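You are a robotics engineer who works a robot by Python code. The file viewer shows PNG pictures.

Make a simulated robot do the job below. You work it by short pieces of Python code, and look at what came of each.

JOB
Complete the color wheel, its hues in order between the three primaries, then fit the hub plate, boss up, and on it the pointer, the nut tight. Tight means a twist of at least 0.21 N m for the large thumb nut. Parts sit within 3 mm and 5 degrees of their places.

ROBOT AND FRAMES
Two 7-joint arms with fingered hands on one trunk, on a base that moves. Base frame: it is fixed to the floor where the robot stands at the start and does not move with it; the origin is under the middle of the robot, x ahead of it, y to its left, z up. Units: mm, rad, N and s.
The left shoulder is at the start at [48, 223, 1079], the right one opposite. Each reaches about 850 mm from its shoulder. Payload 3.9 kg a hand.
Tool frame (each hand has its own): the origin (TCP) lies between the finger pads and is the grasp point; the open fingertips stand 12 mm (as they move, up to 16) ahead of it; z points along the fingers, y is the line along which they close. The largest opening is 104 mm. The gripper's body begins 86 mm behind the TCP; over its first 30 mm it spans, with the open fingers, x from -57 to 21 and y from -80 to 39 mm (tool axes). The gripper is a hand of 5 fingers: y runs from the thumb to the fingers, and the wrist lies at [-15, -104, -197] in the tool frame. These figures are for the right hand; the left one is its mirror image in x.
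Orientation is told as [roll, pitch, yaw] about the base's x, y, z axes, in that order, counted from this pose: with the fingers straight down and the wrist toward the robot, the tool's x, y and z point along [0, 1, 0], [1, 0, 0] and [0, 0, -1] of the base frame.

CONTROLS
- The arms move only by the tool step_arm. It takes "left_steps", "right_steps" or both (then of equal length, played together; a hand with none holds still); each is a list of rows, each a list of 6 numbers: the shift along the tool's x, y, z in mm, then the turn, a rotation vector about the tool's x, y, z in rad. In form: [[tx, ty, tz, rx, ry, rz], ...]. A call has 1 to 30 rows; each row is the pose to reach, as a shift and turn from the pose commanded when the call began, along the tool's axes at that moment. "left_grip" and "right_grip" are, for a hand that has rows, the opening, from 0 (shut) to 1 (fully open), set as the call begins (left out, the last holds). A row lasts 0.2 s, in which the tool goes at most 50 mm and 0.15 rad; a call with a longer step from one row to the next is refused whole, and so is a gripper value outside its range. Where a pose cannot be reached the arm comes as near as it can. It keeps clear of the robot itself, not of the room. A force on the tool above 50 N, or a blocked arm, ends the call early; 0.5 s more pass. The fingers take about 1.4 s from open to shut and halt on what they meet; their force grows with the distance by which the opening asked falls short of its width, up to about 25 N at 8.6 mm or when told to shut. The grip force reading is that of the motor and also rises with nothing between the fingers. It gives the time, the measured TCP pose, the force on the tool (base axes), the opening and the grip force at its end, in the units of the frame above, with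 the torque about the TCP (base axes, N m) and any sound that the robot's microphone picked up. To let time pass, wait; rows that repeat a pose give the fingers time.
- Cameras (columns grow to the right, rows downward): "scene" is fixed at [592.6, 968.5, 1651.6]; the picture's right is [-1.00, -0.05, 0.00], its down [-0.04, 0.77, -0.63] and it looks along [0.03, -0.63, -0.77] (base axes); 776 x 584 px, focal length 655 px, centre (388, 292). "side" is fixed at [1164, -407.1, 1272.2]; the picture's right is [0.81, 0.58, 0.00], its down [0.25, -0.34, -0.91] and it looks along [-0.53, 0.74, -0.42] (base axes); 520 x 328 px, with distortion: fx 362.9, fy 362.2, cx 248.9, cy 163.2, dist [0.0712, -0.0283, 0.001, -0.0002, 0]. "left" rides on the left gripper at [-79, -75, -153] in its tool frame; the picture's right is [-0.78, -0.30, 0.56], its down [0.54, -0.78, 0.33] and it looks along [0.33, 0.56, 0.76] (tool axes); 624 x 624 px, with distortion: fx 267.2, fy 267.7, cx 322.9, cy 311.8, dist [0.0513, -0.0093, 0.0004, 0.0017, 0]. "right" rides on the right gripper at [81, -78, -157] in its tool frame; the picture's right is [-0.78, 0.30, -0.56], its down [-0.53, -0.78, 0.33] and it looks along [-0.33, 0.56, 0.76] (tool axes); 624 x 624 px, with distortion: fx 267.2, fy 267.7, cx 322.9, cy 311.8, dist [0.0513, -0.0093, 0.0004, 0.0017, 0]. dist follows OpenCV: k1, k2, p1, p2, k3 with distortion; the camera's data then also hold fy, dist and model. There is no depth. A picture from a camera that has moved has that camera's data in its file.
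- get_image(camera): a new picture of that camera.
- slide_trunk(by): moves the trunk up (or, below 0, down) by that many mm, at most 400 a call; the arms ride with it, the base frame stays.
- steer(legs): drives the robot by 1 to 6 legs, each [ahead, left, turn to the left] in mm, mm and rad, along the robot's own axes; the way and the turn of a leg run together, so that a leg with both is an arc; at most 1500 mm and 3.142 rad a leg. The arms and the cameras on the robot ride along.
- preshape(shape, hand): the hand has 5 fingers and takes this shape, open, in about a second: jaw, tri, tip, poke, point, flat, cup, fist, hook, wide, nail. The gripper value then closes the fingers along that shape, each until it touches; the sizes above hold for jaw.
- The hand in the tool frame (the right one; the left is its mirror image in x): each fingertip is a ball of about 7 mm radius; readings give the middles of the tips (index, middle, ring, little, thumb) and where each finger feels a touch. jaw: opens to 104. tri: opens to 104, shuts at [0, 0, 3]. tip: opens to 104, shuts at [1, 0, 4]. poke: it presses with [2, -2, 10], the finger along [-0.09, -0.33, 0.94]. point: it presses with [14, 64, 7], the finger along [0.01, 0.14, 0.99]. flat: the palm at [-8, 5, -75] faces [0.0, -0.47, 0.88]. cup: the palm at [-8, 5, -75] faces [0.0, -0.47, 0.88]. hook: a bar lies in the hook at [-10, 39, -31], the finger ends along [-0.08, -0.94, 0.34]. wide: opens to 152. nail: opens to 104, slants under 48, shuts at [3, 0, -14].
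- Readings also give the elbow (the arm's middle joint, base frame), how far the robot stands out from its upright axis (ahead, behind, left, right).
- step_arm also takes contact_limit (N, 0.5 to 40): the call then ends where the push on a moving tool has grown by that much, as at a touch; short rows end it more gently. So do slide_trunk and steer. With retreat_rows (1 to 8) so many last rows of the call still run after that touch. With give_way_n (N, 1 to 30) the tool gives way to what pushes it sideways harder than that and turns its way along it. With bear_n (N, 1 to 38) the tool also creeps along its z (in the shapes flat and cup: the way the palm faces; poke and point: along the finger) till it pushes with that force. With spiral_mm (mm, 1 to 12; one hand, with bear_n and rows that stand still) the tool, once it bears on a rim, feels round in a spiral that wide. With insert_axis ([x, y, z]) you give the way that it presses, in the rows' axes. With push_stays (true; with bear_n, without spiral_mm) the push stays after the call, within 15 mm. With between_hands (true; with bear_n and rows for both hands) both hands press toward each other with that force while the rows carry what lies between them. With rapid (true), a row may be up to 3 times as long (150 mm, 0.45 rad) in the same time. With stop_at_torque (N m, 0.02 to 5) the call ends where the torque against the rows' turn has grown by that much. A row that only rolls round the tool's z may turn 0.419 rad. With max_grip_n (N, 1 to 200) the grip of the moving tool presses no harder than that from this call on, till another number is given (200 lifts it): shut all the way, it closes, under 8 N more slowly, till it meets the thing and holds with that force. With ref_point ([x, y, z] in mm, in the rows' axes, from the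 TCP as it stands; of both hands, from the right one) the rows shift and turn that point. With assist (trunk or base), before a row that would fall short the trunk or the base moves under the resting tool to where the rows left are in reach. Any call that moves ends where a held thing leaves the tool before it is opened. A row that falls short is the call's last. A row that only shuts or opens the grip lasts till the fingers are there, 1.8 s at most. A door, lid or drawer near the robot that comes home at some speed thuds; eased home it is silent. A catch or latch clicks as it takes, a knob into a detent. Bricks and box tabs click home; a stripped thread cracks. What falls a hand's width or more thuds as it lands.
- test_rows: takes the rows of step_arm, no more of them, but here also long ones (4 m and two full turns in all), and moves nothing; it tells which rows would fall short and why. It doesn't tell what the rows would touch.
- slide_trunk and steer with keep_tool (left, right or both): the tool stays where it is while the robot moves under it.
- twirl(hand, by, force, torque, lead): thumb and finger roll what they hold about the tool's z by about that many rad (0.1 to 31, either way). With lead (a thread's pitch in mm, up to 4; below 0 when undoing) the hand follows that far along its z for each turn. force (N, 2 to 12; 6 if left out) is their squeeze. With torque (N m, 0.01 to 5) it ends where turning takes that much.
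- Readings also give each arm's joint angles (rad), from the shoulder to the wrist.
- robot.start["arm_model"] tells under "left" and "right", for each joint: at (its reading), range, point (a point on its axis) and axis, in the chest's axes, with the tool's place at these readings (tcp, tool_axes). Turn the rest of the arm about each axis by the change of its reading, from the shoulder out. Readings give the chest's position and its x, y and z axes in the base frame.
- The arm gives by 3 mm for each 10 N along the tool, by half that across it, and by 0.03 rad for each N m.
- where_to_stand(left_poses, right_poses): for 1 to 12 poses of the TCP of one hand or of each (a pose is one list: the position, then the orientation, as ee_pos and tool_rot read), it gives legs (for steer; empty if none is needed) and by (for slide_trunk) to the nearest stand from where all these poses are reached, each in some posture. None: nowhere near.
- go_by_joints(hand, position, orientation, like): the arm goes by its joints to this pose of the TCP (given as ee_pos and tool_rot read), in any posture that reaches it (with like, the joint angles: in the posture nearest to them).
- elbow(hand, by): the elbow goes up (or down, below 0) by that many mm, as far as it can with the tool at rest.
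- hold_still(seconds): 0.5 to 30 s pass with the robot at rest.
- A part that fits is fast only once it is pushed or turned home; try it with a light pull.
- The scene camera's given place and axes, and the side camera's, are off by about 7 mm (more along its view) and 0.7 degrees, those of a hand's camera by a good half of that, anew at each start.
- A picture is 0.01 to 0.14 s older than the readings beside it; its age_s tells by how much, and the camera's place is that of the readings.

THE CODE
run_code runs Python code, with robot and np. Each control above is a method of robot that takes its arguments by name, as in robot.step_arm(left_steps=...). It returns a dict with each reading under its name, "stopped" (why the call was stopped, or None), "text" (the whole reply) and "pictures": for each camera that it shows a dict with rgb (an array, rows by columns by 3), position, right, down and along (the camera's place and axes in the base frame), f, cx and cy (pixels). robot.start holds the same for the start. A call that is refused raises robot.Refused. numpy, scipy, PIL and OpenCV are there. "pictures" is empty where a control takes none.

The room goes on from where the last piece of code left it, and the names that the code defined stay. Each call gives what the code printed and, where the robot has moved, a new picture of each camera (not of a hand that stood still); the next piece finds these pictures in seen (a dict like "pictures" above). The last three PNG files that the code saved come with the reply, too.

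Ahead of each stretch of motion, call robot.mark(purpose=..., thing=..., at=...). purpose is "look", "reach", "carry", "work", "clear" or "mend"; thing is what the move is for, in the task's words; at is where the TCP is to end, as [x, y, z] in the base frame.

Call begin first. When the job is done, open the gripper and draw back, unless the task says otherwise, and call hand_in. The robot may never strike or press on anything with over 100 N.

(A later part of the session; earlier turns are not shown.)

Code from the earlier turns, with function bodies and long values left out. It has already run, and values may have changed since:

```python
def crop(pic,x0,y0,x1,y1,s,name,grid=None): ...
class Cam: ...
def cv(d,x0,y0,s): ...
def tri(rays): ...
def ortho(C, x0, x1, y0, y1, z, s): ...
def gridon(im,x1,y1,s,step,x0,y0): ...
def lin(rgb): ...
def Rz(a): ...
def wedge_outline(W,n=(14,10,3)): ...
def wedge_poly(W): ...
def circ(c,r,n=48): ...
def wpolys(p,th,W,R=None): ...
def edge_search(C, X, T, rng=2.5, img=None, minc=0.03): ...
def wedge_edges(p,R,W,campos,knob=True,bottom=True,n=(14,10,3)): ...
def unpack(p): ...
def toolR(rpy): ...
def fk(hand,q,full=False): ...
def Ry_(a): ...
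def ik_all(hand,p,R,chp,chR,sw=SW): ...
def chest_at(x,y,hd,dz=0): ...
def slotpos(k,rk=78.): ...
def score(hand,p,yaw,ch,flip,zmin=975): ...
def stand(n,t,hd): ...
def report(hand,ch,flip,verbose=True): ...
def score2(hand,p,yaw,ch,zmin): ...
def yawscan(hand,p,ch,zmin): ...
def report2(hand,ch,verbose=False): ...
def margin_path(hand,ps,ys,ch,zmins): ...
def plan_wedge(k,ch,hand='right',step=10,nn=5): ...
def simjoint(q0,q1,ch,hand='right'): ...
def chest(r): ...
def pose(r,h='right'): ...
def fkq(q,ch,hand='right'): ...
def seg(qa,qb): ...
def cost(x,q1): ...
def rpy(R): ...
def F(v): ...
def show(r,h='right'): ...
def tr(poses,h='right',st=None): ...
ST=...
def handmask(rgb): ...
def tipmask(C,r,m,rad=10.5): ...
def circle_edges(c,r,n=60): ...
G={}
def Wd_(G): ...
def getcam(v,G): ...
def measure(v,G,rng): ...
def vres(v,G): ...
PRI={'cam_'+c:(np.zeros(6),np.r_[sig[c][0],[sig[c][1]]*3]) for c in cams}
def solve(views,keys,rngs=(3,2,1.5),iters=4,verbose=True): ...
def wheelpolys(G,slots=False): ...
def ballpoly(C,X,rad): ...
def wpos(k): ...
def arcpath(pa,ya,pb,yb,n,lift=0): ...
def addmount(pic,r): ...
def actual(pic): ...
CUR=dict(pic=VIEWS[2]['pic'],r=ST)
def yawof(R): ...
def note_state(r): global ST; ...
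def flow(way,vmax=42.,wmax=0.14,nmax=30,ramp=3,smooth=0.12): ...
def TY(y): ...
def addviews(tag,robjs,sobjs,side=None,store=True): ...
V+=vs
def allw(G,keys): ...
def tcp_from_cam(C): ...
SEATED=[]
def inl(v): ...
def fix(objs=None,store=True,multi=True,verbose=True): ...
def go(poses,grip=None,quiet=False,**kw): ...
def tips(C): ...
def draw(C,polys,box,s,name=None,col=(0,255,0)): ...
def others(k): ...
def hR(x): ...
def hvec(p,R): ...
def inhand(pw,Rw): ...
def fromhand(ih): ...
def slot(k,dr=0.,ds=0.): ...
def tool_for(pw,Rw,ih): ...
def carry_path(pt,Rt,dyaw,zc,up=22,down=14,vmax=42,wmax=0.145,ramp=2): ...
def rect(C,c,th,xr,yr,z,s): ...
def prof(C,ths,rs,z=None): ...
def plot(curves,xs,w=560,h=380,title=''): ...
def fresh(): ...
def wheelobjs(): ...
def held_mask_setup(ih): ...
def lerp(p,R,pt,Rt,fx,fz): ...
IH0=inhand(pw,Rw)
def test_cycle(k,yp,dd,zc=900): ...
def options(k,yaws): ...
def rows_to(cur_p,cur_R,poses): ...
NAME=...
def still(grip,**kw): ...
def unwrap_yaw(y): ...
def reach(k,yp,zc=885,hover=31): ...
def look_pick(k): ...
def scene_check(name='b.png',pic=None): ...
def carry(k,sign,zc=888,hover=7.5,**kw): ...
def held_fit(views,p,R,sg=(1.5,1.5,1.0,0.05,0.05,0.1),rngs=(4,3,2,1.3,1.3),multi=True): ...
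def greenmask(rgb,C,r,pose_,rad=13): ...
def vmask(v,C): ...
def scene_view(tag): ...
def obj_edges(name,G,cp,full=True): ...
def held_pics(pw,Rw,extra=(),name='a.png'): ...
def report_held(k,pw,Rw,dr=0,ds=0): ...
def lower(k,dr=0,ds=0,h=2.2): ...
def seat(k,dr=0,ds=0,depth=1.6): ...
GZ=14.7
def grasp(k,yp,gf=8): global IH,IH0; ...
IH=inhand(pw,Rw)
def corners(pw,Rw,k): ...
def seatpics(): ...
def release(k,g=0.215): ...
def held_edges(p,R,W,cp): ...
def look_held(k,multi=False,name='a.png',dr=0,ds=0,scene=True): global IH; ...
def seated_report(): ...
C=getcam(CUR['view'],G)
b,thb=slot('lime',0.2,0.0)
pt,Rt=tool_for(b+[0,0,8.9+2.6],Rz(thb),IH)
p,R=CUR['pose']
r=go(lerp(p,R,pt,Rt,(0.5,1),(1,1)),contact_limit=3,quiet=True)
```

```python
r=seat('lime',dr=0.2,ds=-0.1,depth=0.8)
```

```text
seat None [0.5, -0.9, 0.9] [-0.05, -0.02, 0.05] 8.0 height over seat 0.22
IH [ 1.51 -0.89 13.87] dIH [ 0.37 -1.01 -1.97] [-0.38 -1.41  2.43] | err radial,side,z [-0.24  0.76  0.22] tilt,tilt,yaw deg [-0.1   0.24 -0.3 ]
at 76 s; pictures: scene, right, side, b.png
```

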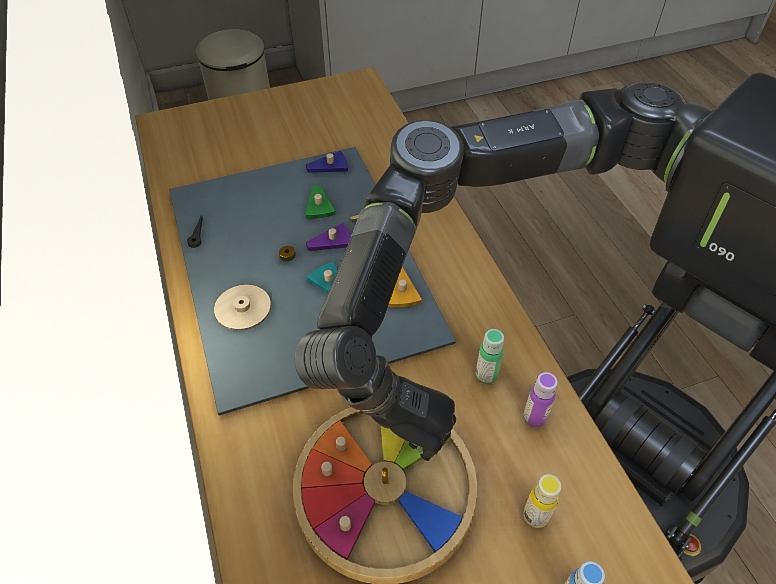

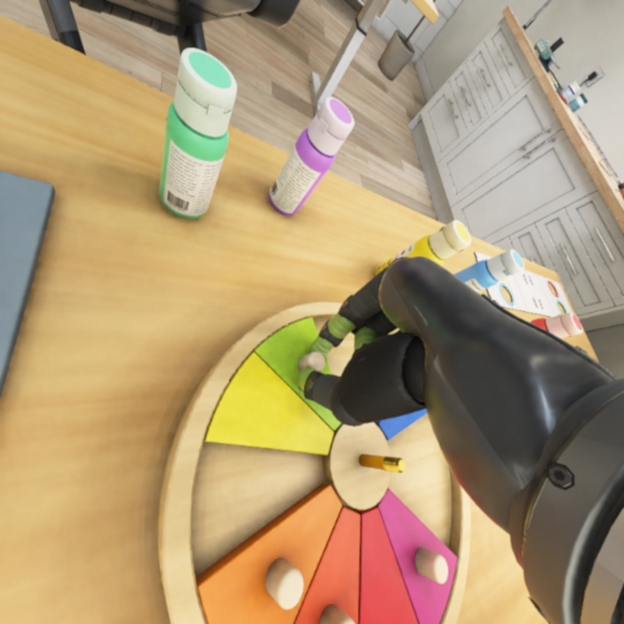

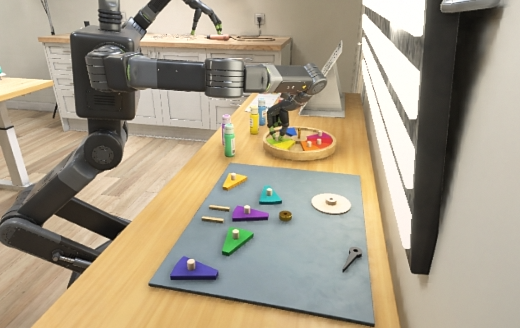

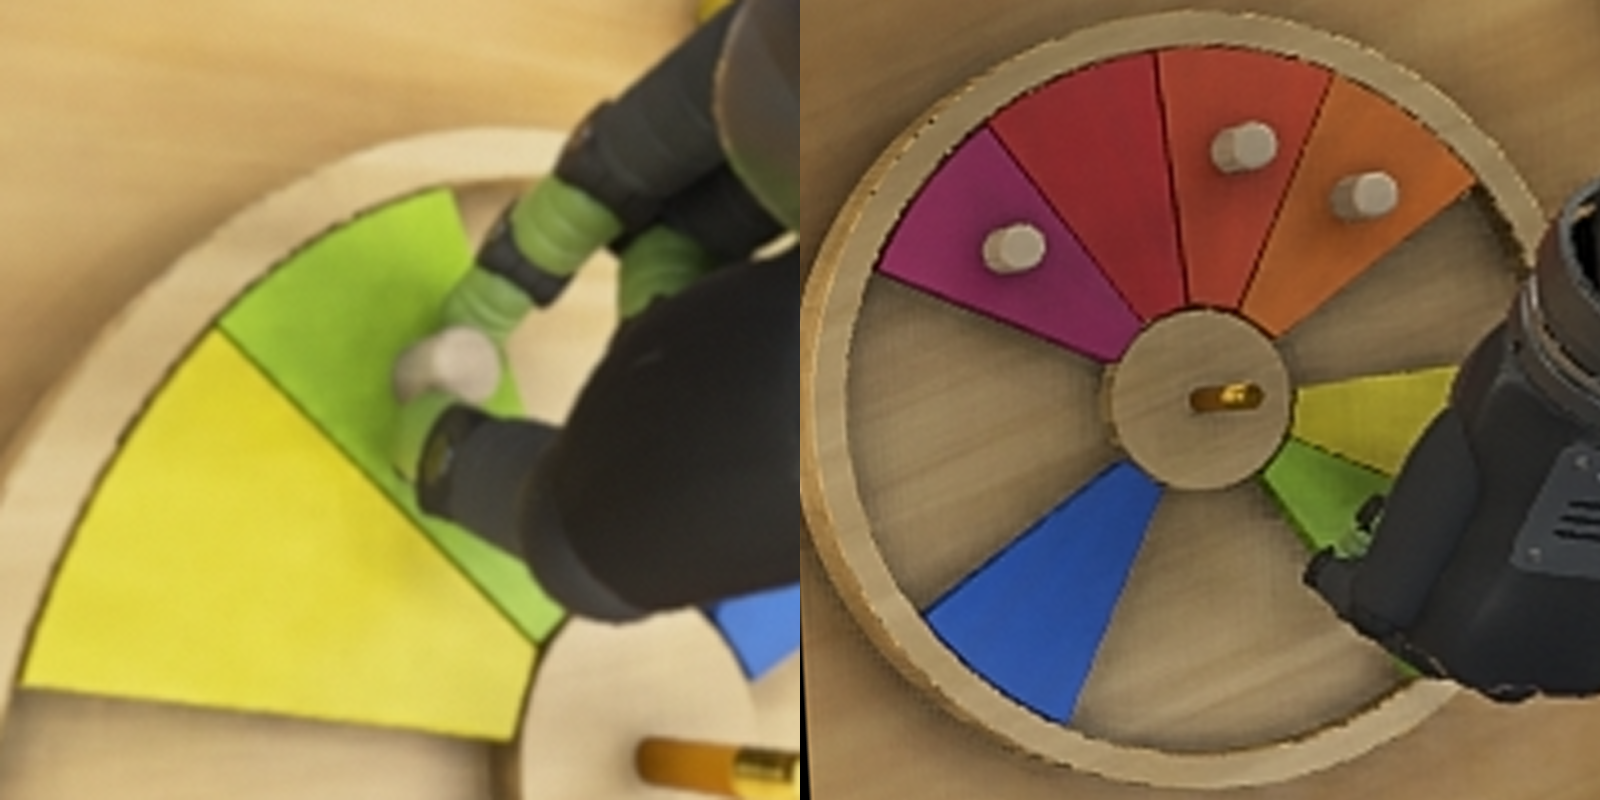

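```python
options('amber',(115,130,145)); options('teal',(110,130))
release('lime')
yp=np.radians(132); r=reach('amber',yp,zc=895); ok=look_pick('amber'); scene_check()
```

```text
amber 115 -54 every row is in reach
amber 130 -39 every row is in reach
amber 145 -24 every row is in reach
teal 110 -27 every row is in reach
teal 130 -7 every row is in reach
open 20.4 [1.1, 0.1, -0.2] None
10 every row is in reach
stopped: None | t 80.5 pos [611.7, 275.1, 849.8] rot [0.003, 0.003, 2.304] F [0.2, 0.6, 0.3] M [0.01, -0.01, -0.01] gap 27.9 ff 0.1
   q [1.765, 1.606, -1.765, 1.803, 2.178, -1.3, -1.396] elbow [523.1, -41.2, 1081.4] chest [82.0, 295.0, 1092.4]
   >> right joints allow a turn about the tool's z of: [3.491, -2.269]
fix r33 [ 0.767  0.158  0.133  0.001 -0.     0.002] tcp [613.24 274.42 850.43] [0.004 0.003 2.303] {'w_teal': (46, 57), 'w_amber': (41, 45), 's_magenta': (12, 13), 's_lime': (13, 19), 'plate': (12, 12), 'prim2': (26, 27), 'rimo': (24, 31), 'rimi': (24, 25), 'hubc': (5, 5), 'stud': (7, 7)}
offset from knob [-0.65  0.26 33.04] inliers (41, 45)
wheel shift [-0.011  0.127  0.     0.004] {'prim0': (28, 28), 'prim1': (13, 28), 'prim2': (28, 28), 'rimo': (70, 71), 'rimi': (38, 48), 'hubc': (23, 23), 'stud': (12, 12)}
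   redor [ 0.8  -0.93] -0.16 (53, 58)
   orange [1.3  0.11] 0.04 (58, 58)
   magenta [-0.21 -0.01] 0.24 (43, 58)
   lime [0.41 0.49] 0.02 (33, 59)
at 81 s; pictures: scene, right, side, a.png, b.png
```

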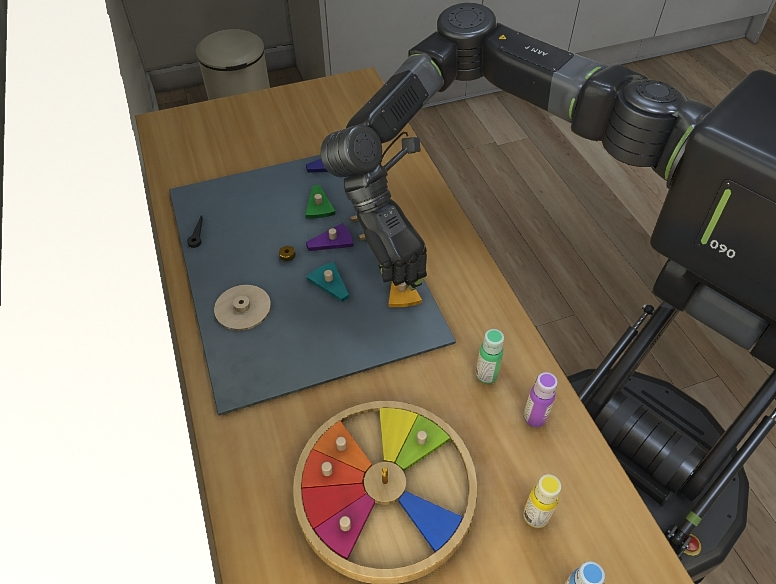

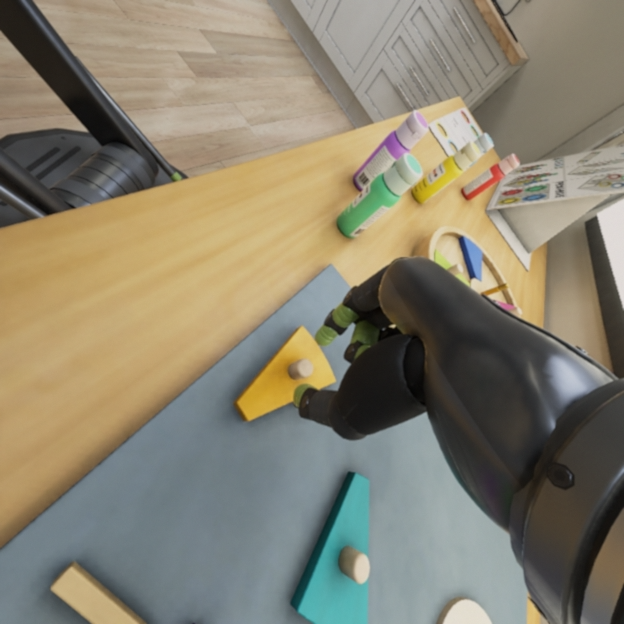

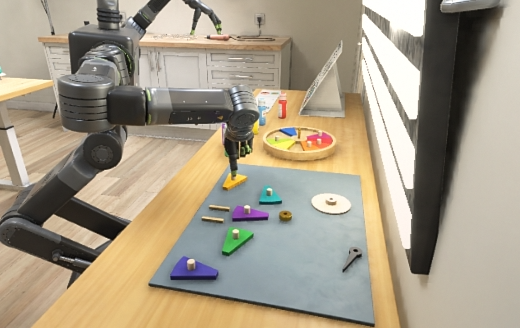

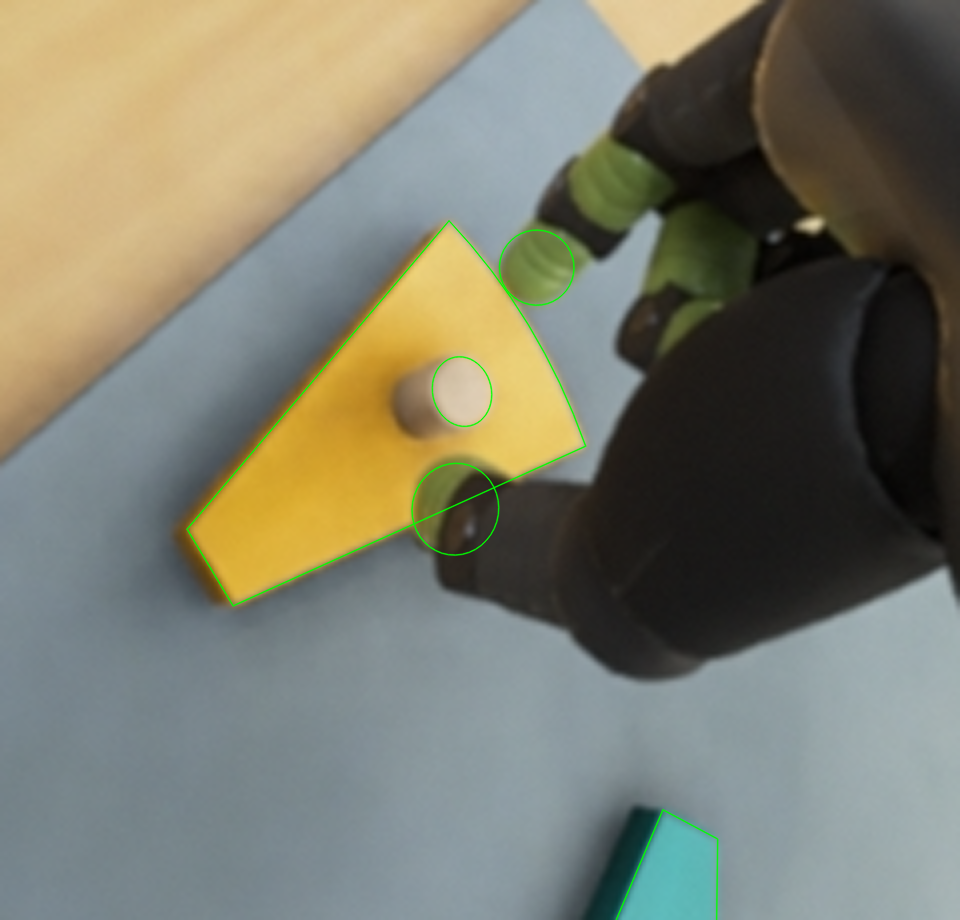

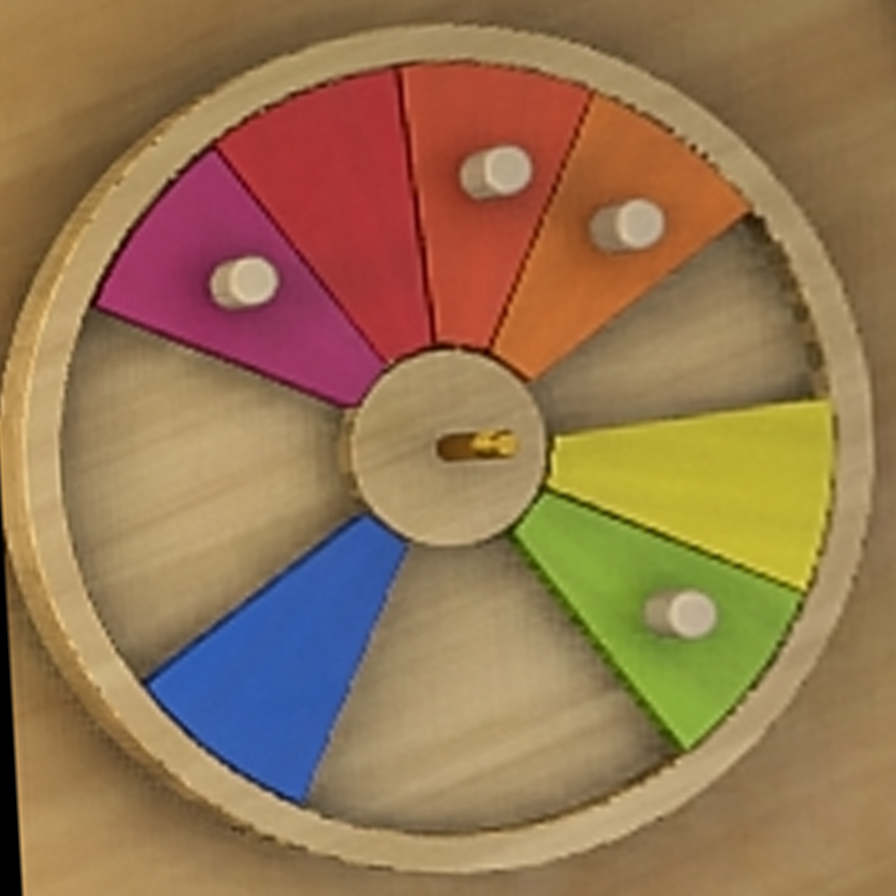

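```python
def grasp(k,yp,g=0.085,gf=200):
    global IH0,IH
    a,tha=wpos(k); p,R=CUR['pose']; tgt=a+[0,0,GZ-0.3]-TY(yp)@[0.3,-0.3,0]
    r=go(lerp(p,R,tgt,TY(yp),(0.7,1,1,1),(0.25,0.6,0.88,1)),contact_limit=4,quiet=True); 
    if r['stopped']: show(r); return False
    v=fix(multi=False,verbose=False); i=inl(v).get('w_'+k,(0,1))
    pw,Rw=held_fit([v],a,Rz(tha),sg=(1,1,0.3,0.001,0.001,0.02),rngs=(2,1.3),multi=False); tgt=tgt+(pw-a)*[1,1,0]
    err=CUR['pose'][0]-tgt; print('at knob, err',err.round(2),i,r.get('right_touch'))
    if np.linalg.norm(err)>2.5 or i[0]<0.55*i[1]: return False
    if np.linalg.norm(err)>0.7: r=go([(tgt,TY(yp))],grip=g,max_grip_n=gf,quiet=True)
    r=still(g,max_grip_n=gf); print('pinch',r['right_finger_gap'],r['right_finger_force'],r['right_force'],r.get('right_touch'))
    if not(5<r['right_finger_gap']<13 and r['right_finger_force']>3.5): return False
    v=fix(objs=others(k),multi=False,verbose=False)
    pw,Rw=held_fit([v],a,Rz(tha),sg=(1.5,1.5,0.5,0.001,0.001,0.05),rngs=(3,2,1.3),multi=True); IH0=IH=inhand(pw,Rw); CUR['held']=IH0; print('IH0',IH0[0].round(2),(pw-a).round(2),np.degrees(hvec(pw,Rw)[5]-tha).round(1))
    return True
if grasp('amber',yp): e,ang=carry('amber',-1,zc=893); seated_report()
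```

```text
held [613.901 274.348 817.157   0.     -0.      1.768] sd [0.06  0.099 0.176 0.001 0.001 0.003] [(59, 70)]
at knob, err [ 0.56  0.32 -0.26] (33, 40) None
pinch 10.2 9.2 [0.6, 0.2, 0.1] [[0.9, 5.5, 3.8], None, None, None, [-0.3, -7.8, 2.6]]
held [614.098 273.712 817.673   0.     -0.      1.822] sd [0.055 0.105 0.22  0.001 0.001 0.002] [(68, 76)]
IH0 [ 0.77 -0.93 14.52] [ 0.2  -0.45  0.29] 3.1
23 -40 every row is in reach
stopped: None | t 88.8 pos [652.1, 547.0, 863.0] rot [0.01, 0.002, -0.689] F [-0.6, -1.4, -0.5] M [-0.01, 0.01, 0.01] gap 8.7 ff 2.1
   q [1.798, 0.503, -1.827, 1.382, 1.25, -1.847, 2.36] elbow [575.2, 296.0, 1115.0] chest [82.0, 297.3, 1092.1]
   >> right_touch: [[0.4, 6.0, 4.4], -, -, -, [1.6, -8.0, 2.5]]
   >> right joints allow a turn about the tool's z of: [1.222, -4.189]
fix [652.79 545.08 861.35] [ 1.065  0.098  1.226 -0.007 -0.006  0.002] {'s_redor': (28, 58), 's_orange': (38, 46), 's_magenta': (31, 39), 's_lime': (45, 58), 'prim0': (14, 14), 'prim1': (17, 28), 'prim2': (14, 14), 'rimo': (18, 28), 'rimi': (7, 20), 'hubc': (16, 19), 'stud': (6, 11)}
held [652.818 547.275 846.452  -0.007   0.031  -1.227] sd [0.053 0.13  0.252 0.004 0.005 0.002] [(68, 77), (28, 30)]
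IH [ 1.5  -1.2  14.93] dIH [ 0.73 -0.27  0.41] [ 0.53 -1.91  3.09] | err radial,side,z [-1.36 -0.17 15.49] tilt,tilt,yaw deg [-1.8   0.31 -3.09]
   redor [ 0.81 -0.7 ] -0.23
   orange [ 0.96 -0.05] 0.21
   magenta [-0.47 -0.32] 0.19
   lime [ 0.41 -0.33] 0.07
at 89 s; pictures: scene, right, side, a.png
```

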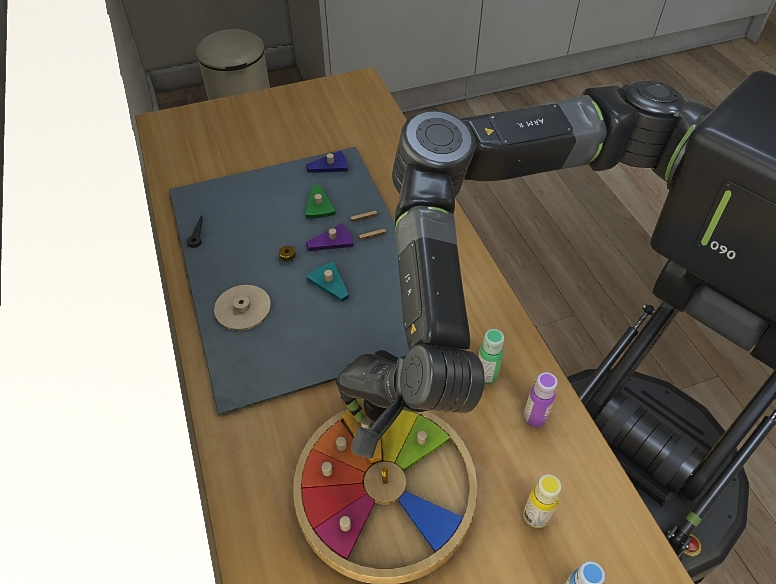

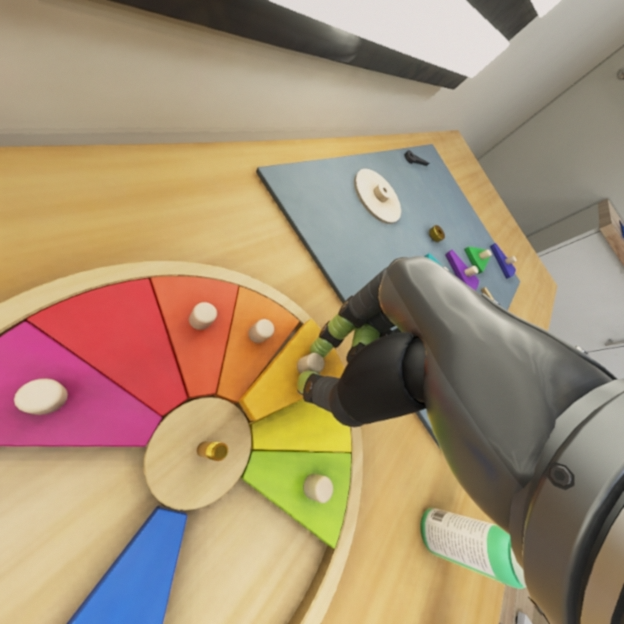

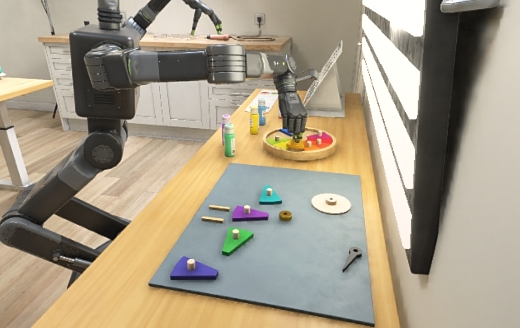

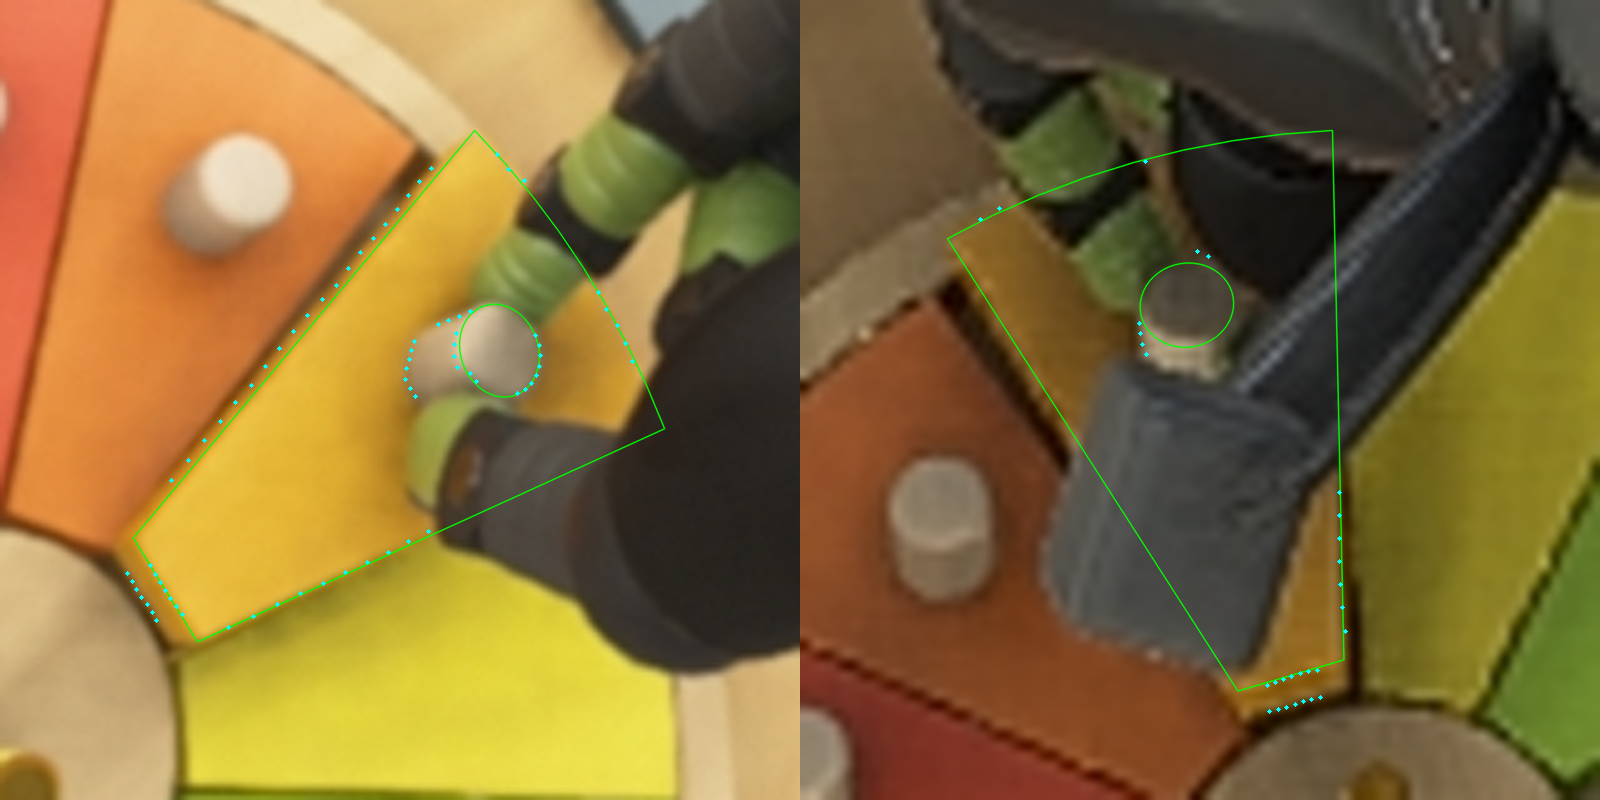

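```python
def good(e,ang): return np.abs(e[:2]).max()<1.2 and abs(ang[2])<1.6 and np.abs(ang[:2]).max()<2.5
e,ang=lower('amber',dr=0.2,ds=0.1,h=2.6)
if good(e,ang): r=seat('amber',dr=0.2,ds=0.1,depth=0.8)
else: seatpics()
```

```text
lower None [-0.3, 1.0, -0.4] 2.3
fix [653.27 543.31 858.1 ] [-0.051  0.403  2.052 -0.006 -0.005  0.003] {'s_redor': (41, 57), 's_orange': (34, 43), 's_magenta': (29, 37), 's_lime': (44, 59), 'prim0': (14, 14), 'prim1': (19, 28), 'prim2': (13, 13), 'rimo': (25, 27), 'rimi': (5, 18), 'hubc': (14, 20), 'stud': (3, 12)}
held [653.826 545.635 843.004  -0.004   0.013  -1.182] sd [0.054 0.102 0.203 0.003 0.004 0.002] [(62, 77), (47, 50)]
IH [ 1.59 -1.04 15.17] dIH [ 0.82 -0.11  0.65] [ 0.9  -2.67  3.36] | err radial,side,z [ 0.38  0.18 12.04] tilt,tilt,yaw deg [-0.81  0.08 -0.52]
seat None [0.2, -0.6, 0.0] [0.01, 0.04, 0.0] 2.9 height over seat -0.69
IH [ 1.59 -1.04 15.17] dIH [ 0.82 -0.11  0.65] [ 0.9  -2.67  3.36] | err radial,side,z [ 0.2   0.27 -0.69] tilt,tilt,yaw deg [ 0.22 -0.5  -0.01]
at 92 s; pictures: scene, right, side, a.png, b.png
```

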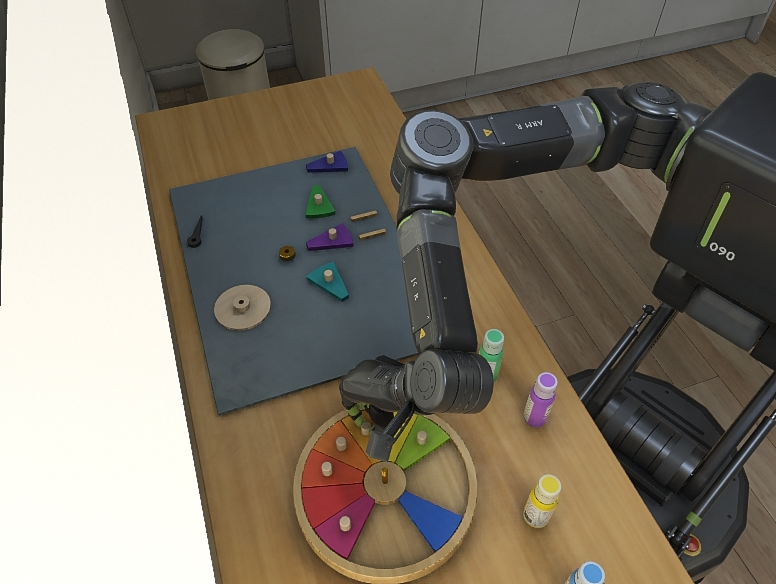

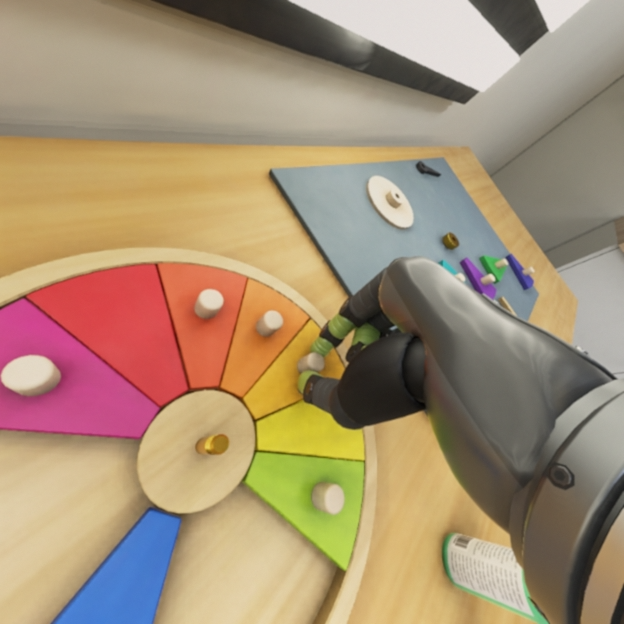

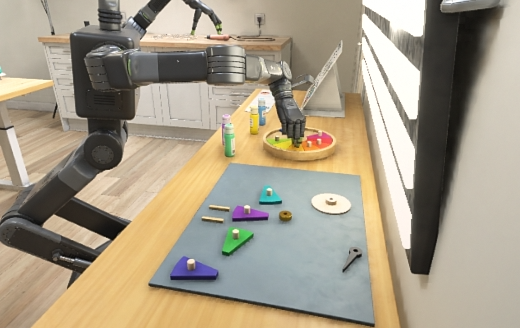

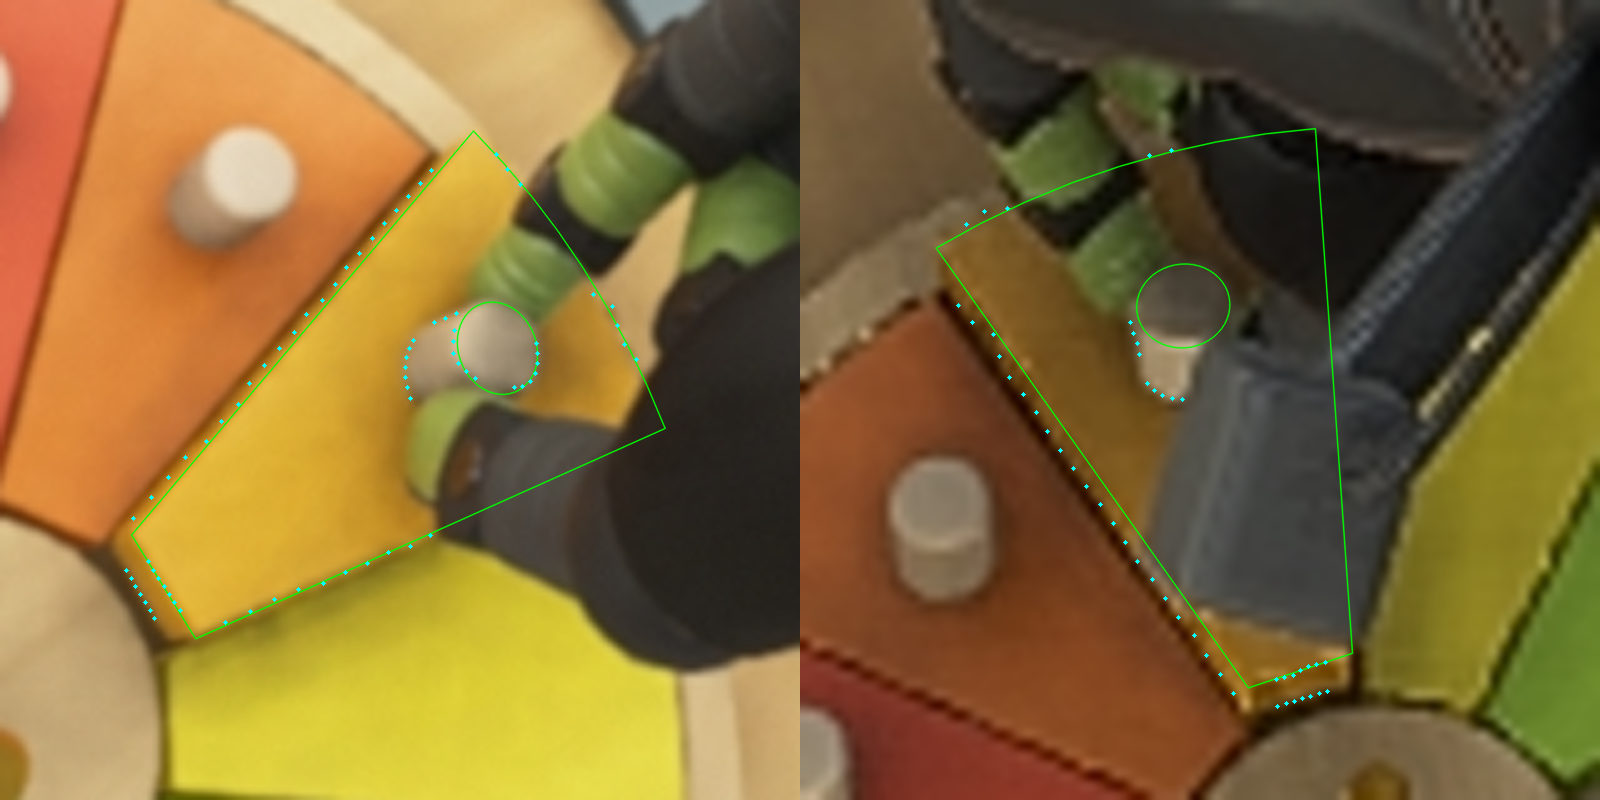

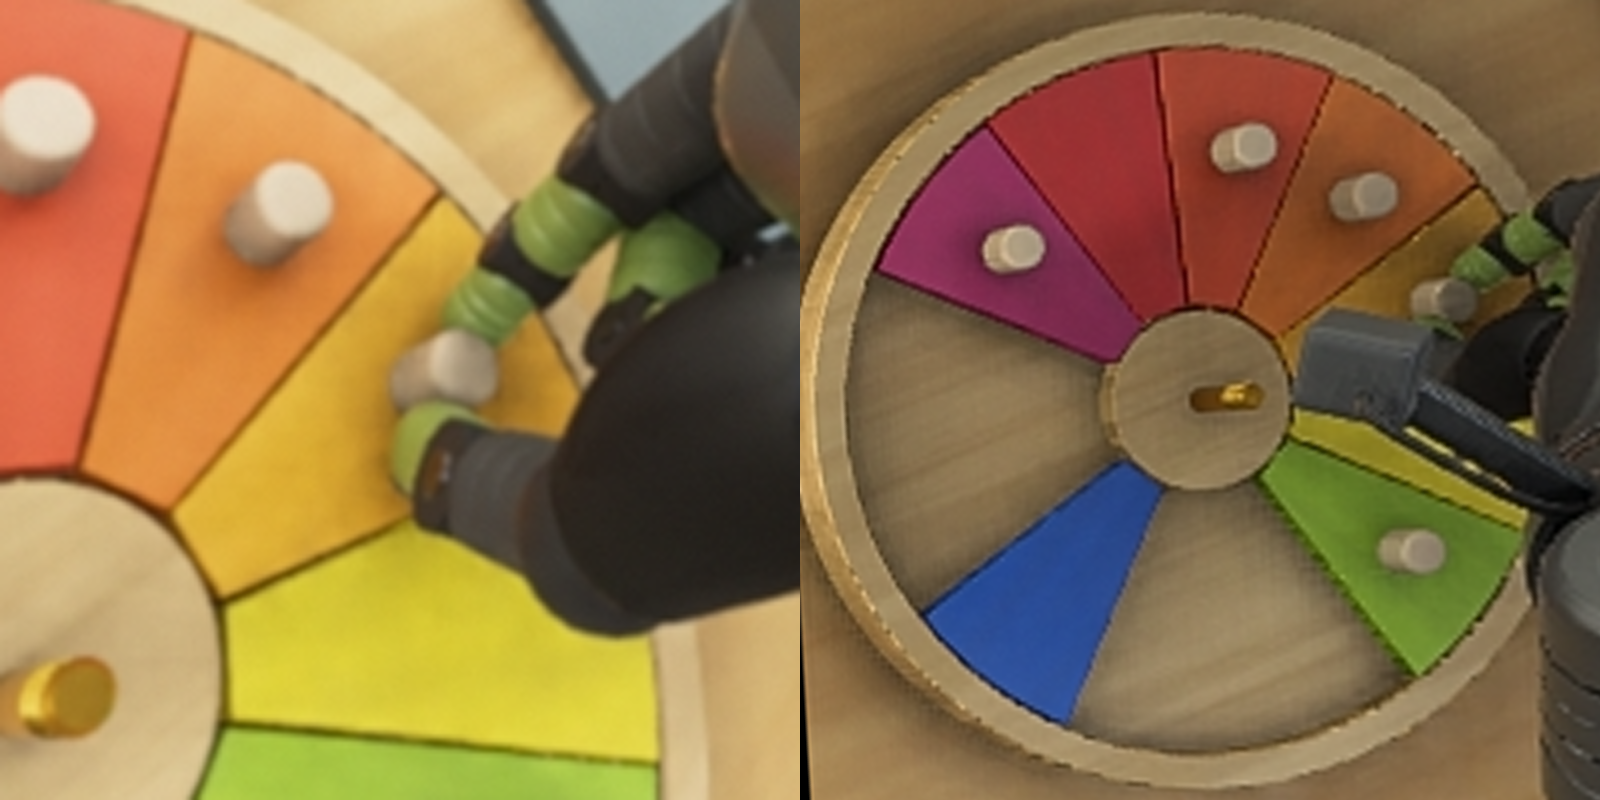

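```python
options('green',(10,30,50))
release('amber')
yp=np.radians(35); r=reach('green',yp,zc=888); ok=look_pick('green'); scene_check()
```

```text
green 10 110 every row is in reach
green 30 130 every row is in reach
green 50 150 every row is in reach
open 20.4 [-0.7, -0.3, 0.2] None
14 every row is in reach
stopped: None | t 96.9 pos [784.5, 73.5, 850.3] rot [-0.004, 0.003, 0.616] F [0.3, -0.7, -1.3] M [0.0, 0.01, 0.01] gap 28.8 ff 0.1
   q [2.114, 2.009, -1.888, 1.602, 1.513, -1.009, -0.199] elbow [429.5, -109.7, 1030.1] chest [82.2, 293.7, 1091.0]
   >> right joints allow a turn about the tool's z of: [3.316, -2.443]
fix r39 [ 0.557 -0.04   0.235  0.002 -0.     0.002] tcp [784.86  73.77 849.85] [-0.002  0.003  0.616] {'w_indigo': (57, 65), 'w_green': (27, 32), 'w_violet': (54, 64), 'w_teal': (62, 72), 'plate': (48, 48)}
offset from knob [ 5.23  1.03 32.47] inliers (27, 32)
wheel shift [0.028 0.041 0.    0.003] {'prim0': (28, 28), 'prim1': (11, 28), 'prim2': (28, 28), 'rimo': (61, 71), 'rimi': (35, 48), 'hubc': (23, 23), 'stud': (12, 12)}
   redor [ 0.94 -0.75] -0.18 (52, 58)
   orange [ 1.06 -0.17] 0.46 (48, 58)
   magenta [-0.23  0.07] 0.3 (43, 58)
   lime [0.4  0.33] 0.08 (33, 59)
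   amber [-0.03 -0.34] -1.05 (45, 57)
at 97 s; pictures: scene, right, side, a.png, b.png
```

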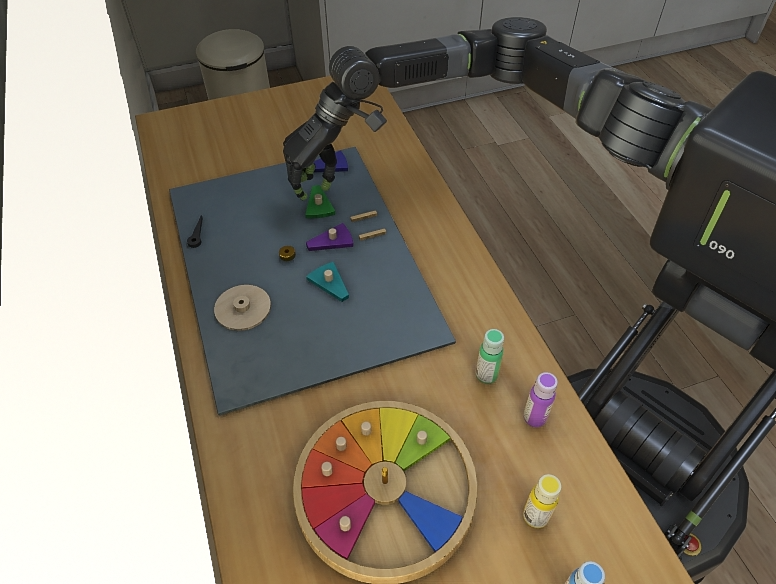

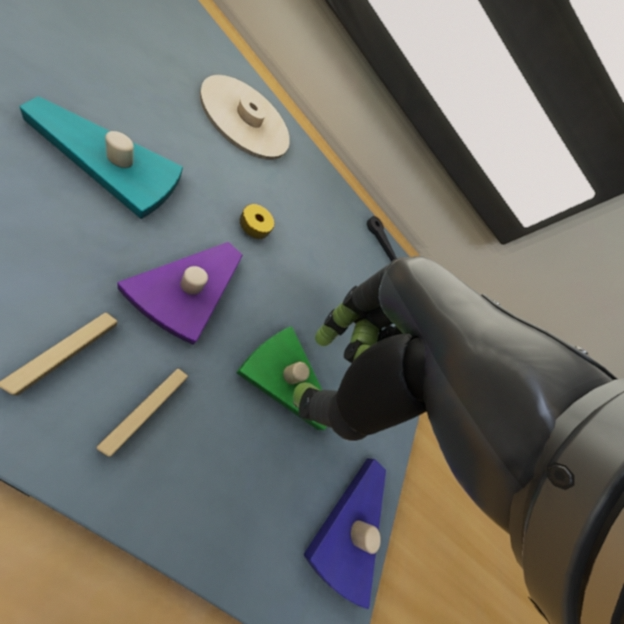

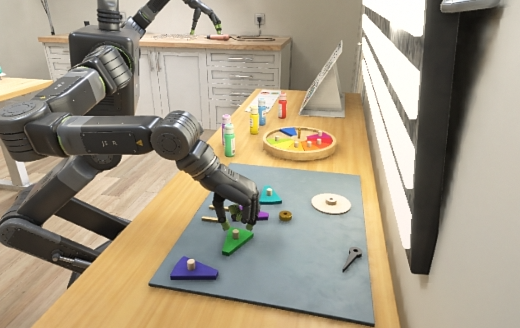

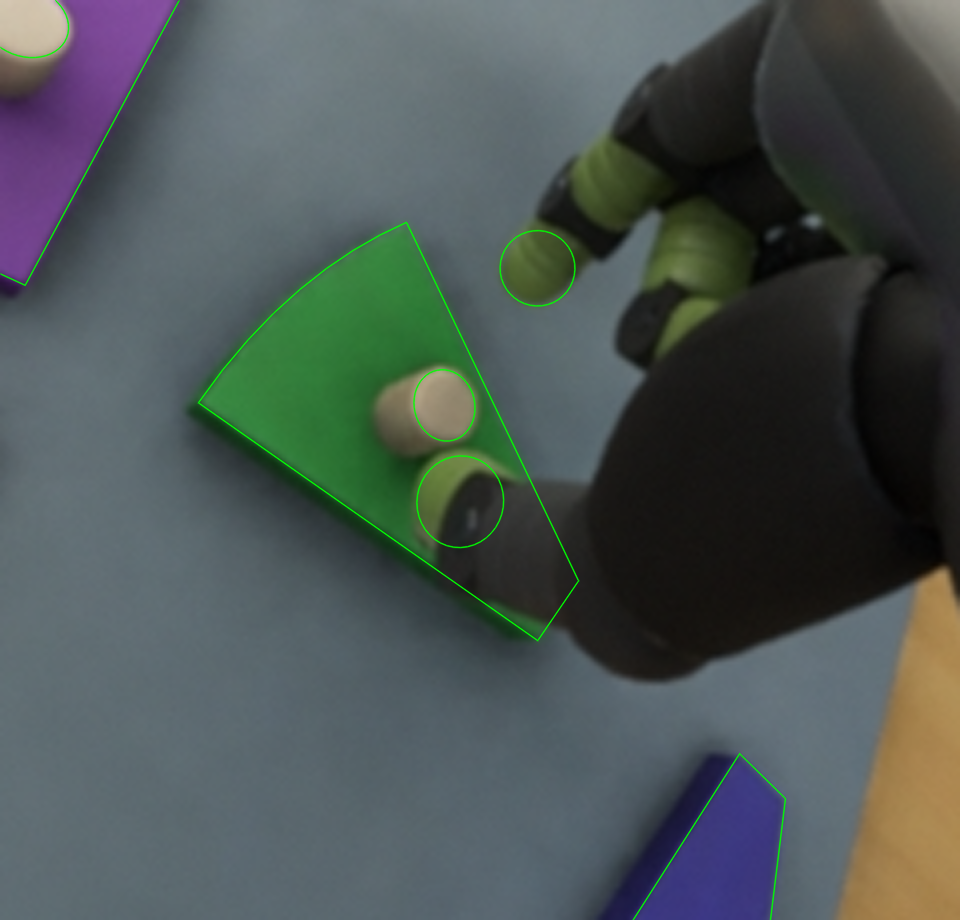

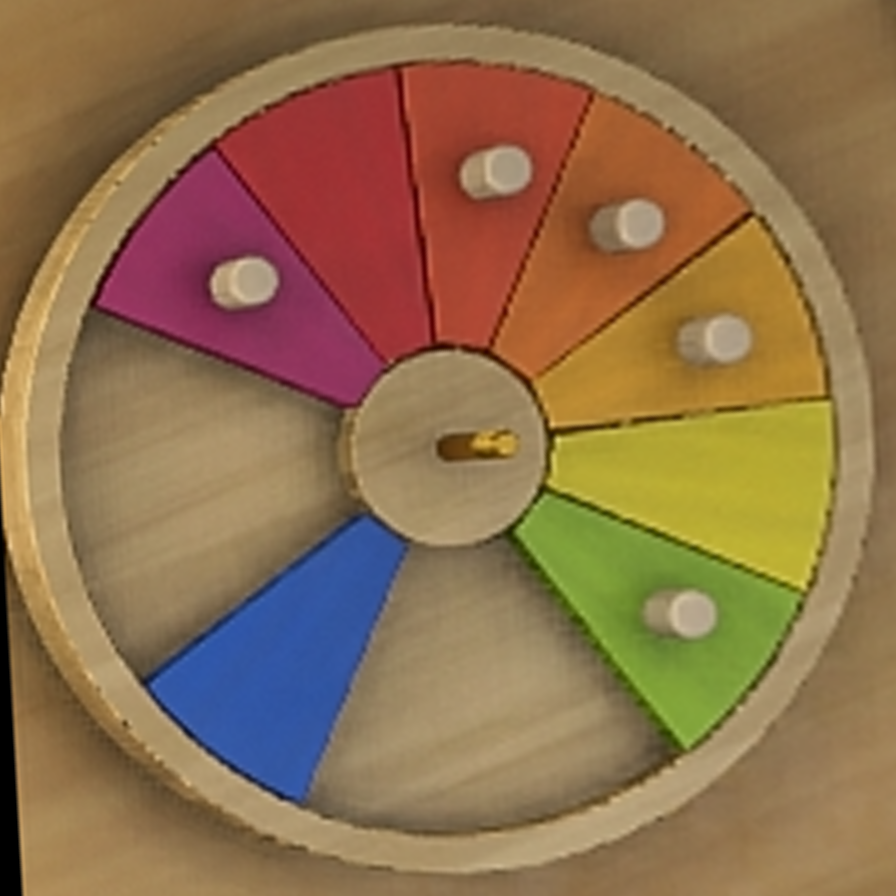

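```python
def carry(k,sign,zc=897,hover=7.5,down=22,**kw):
    a,tha=wpos(k); b,thb=slot(k,0.2); d=(thb-tha)%(2*np.pi)-(2*np.pi if sign<0 else 0)
    pt,Rt=tool_for(b+[0,0,8.9+hover],Rz(thb),IH0); path=carry_path(pt,Rt,d,zc,down=down,**kw); s=tr(path); print(len(path),round(np.degrees(yawof(Rt))),s); assert s.startswith('every')
    robot.mark(purpose="carry",thing=NAME[k],at=F(tool_for(b,Rz(thb),IH0)[0]))
    r=go(path); return look_held(k,multi=True,dr=0.2)
if grasp('green',yp,g=0.06,gf=10): e,ang=carry('green',+1); seated_report()
```

```text
held [779.662  72.659 817.441  -0.      0.      1.802] sd [0.153 0.056 0.227 0.001 0.001 0.003] [(51, 70)]
at knob, err [-1.27  0.82  0.67] (26, 33) None
pinch 13.1 10.2 [-0.1, -0.1, 0.1] [[0.4, 5.9, 3.5], None, None, None, [1.0, -7.7, 2.7]]
at 100 s; pictures: scene, right, side
```

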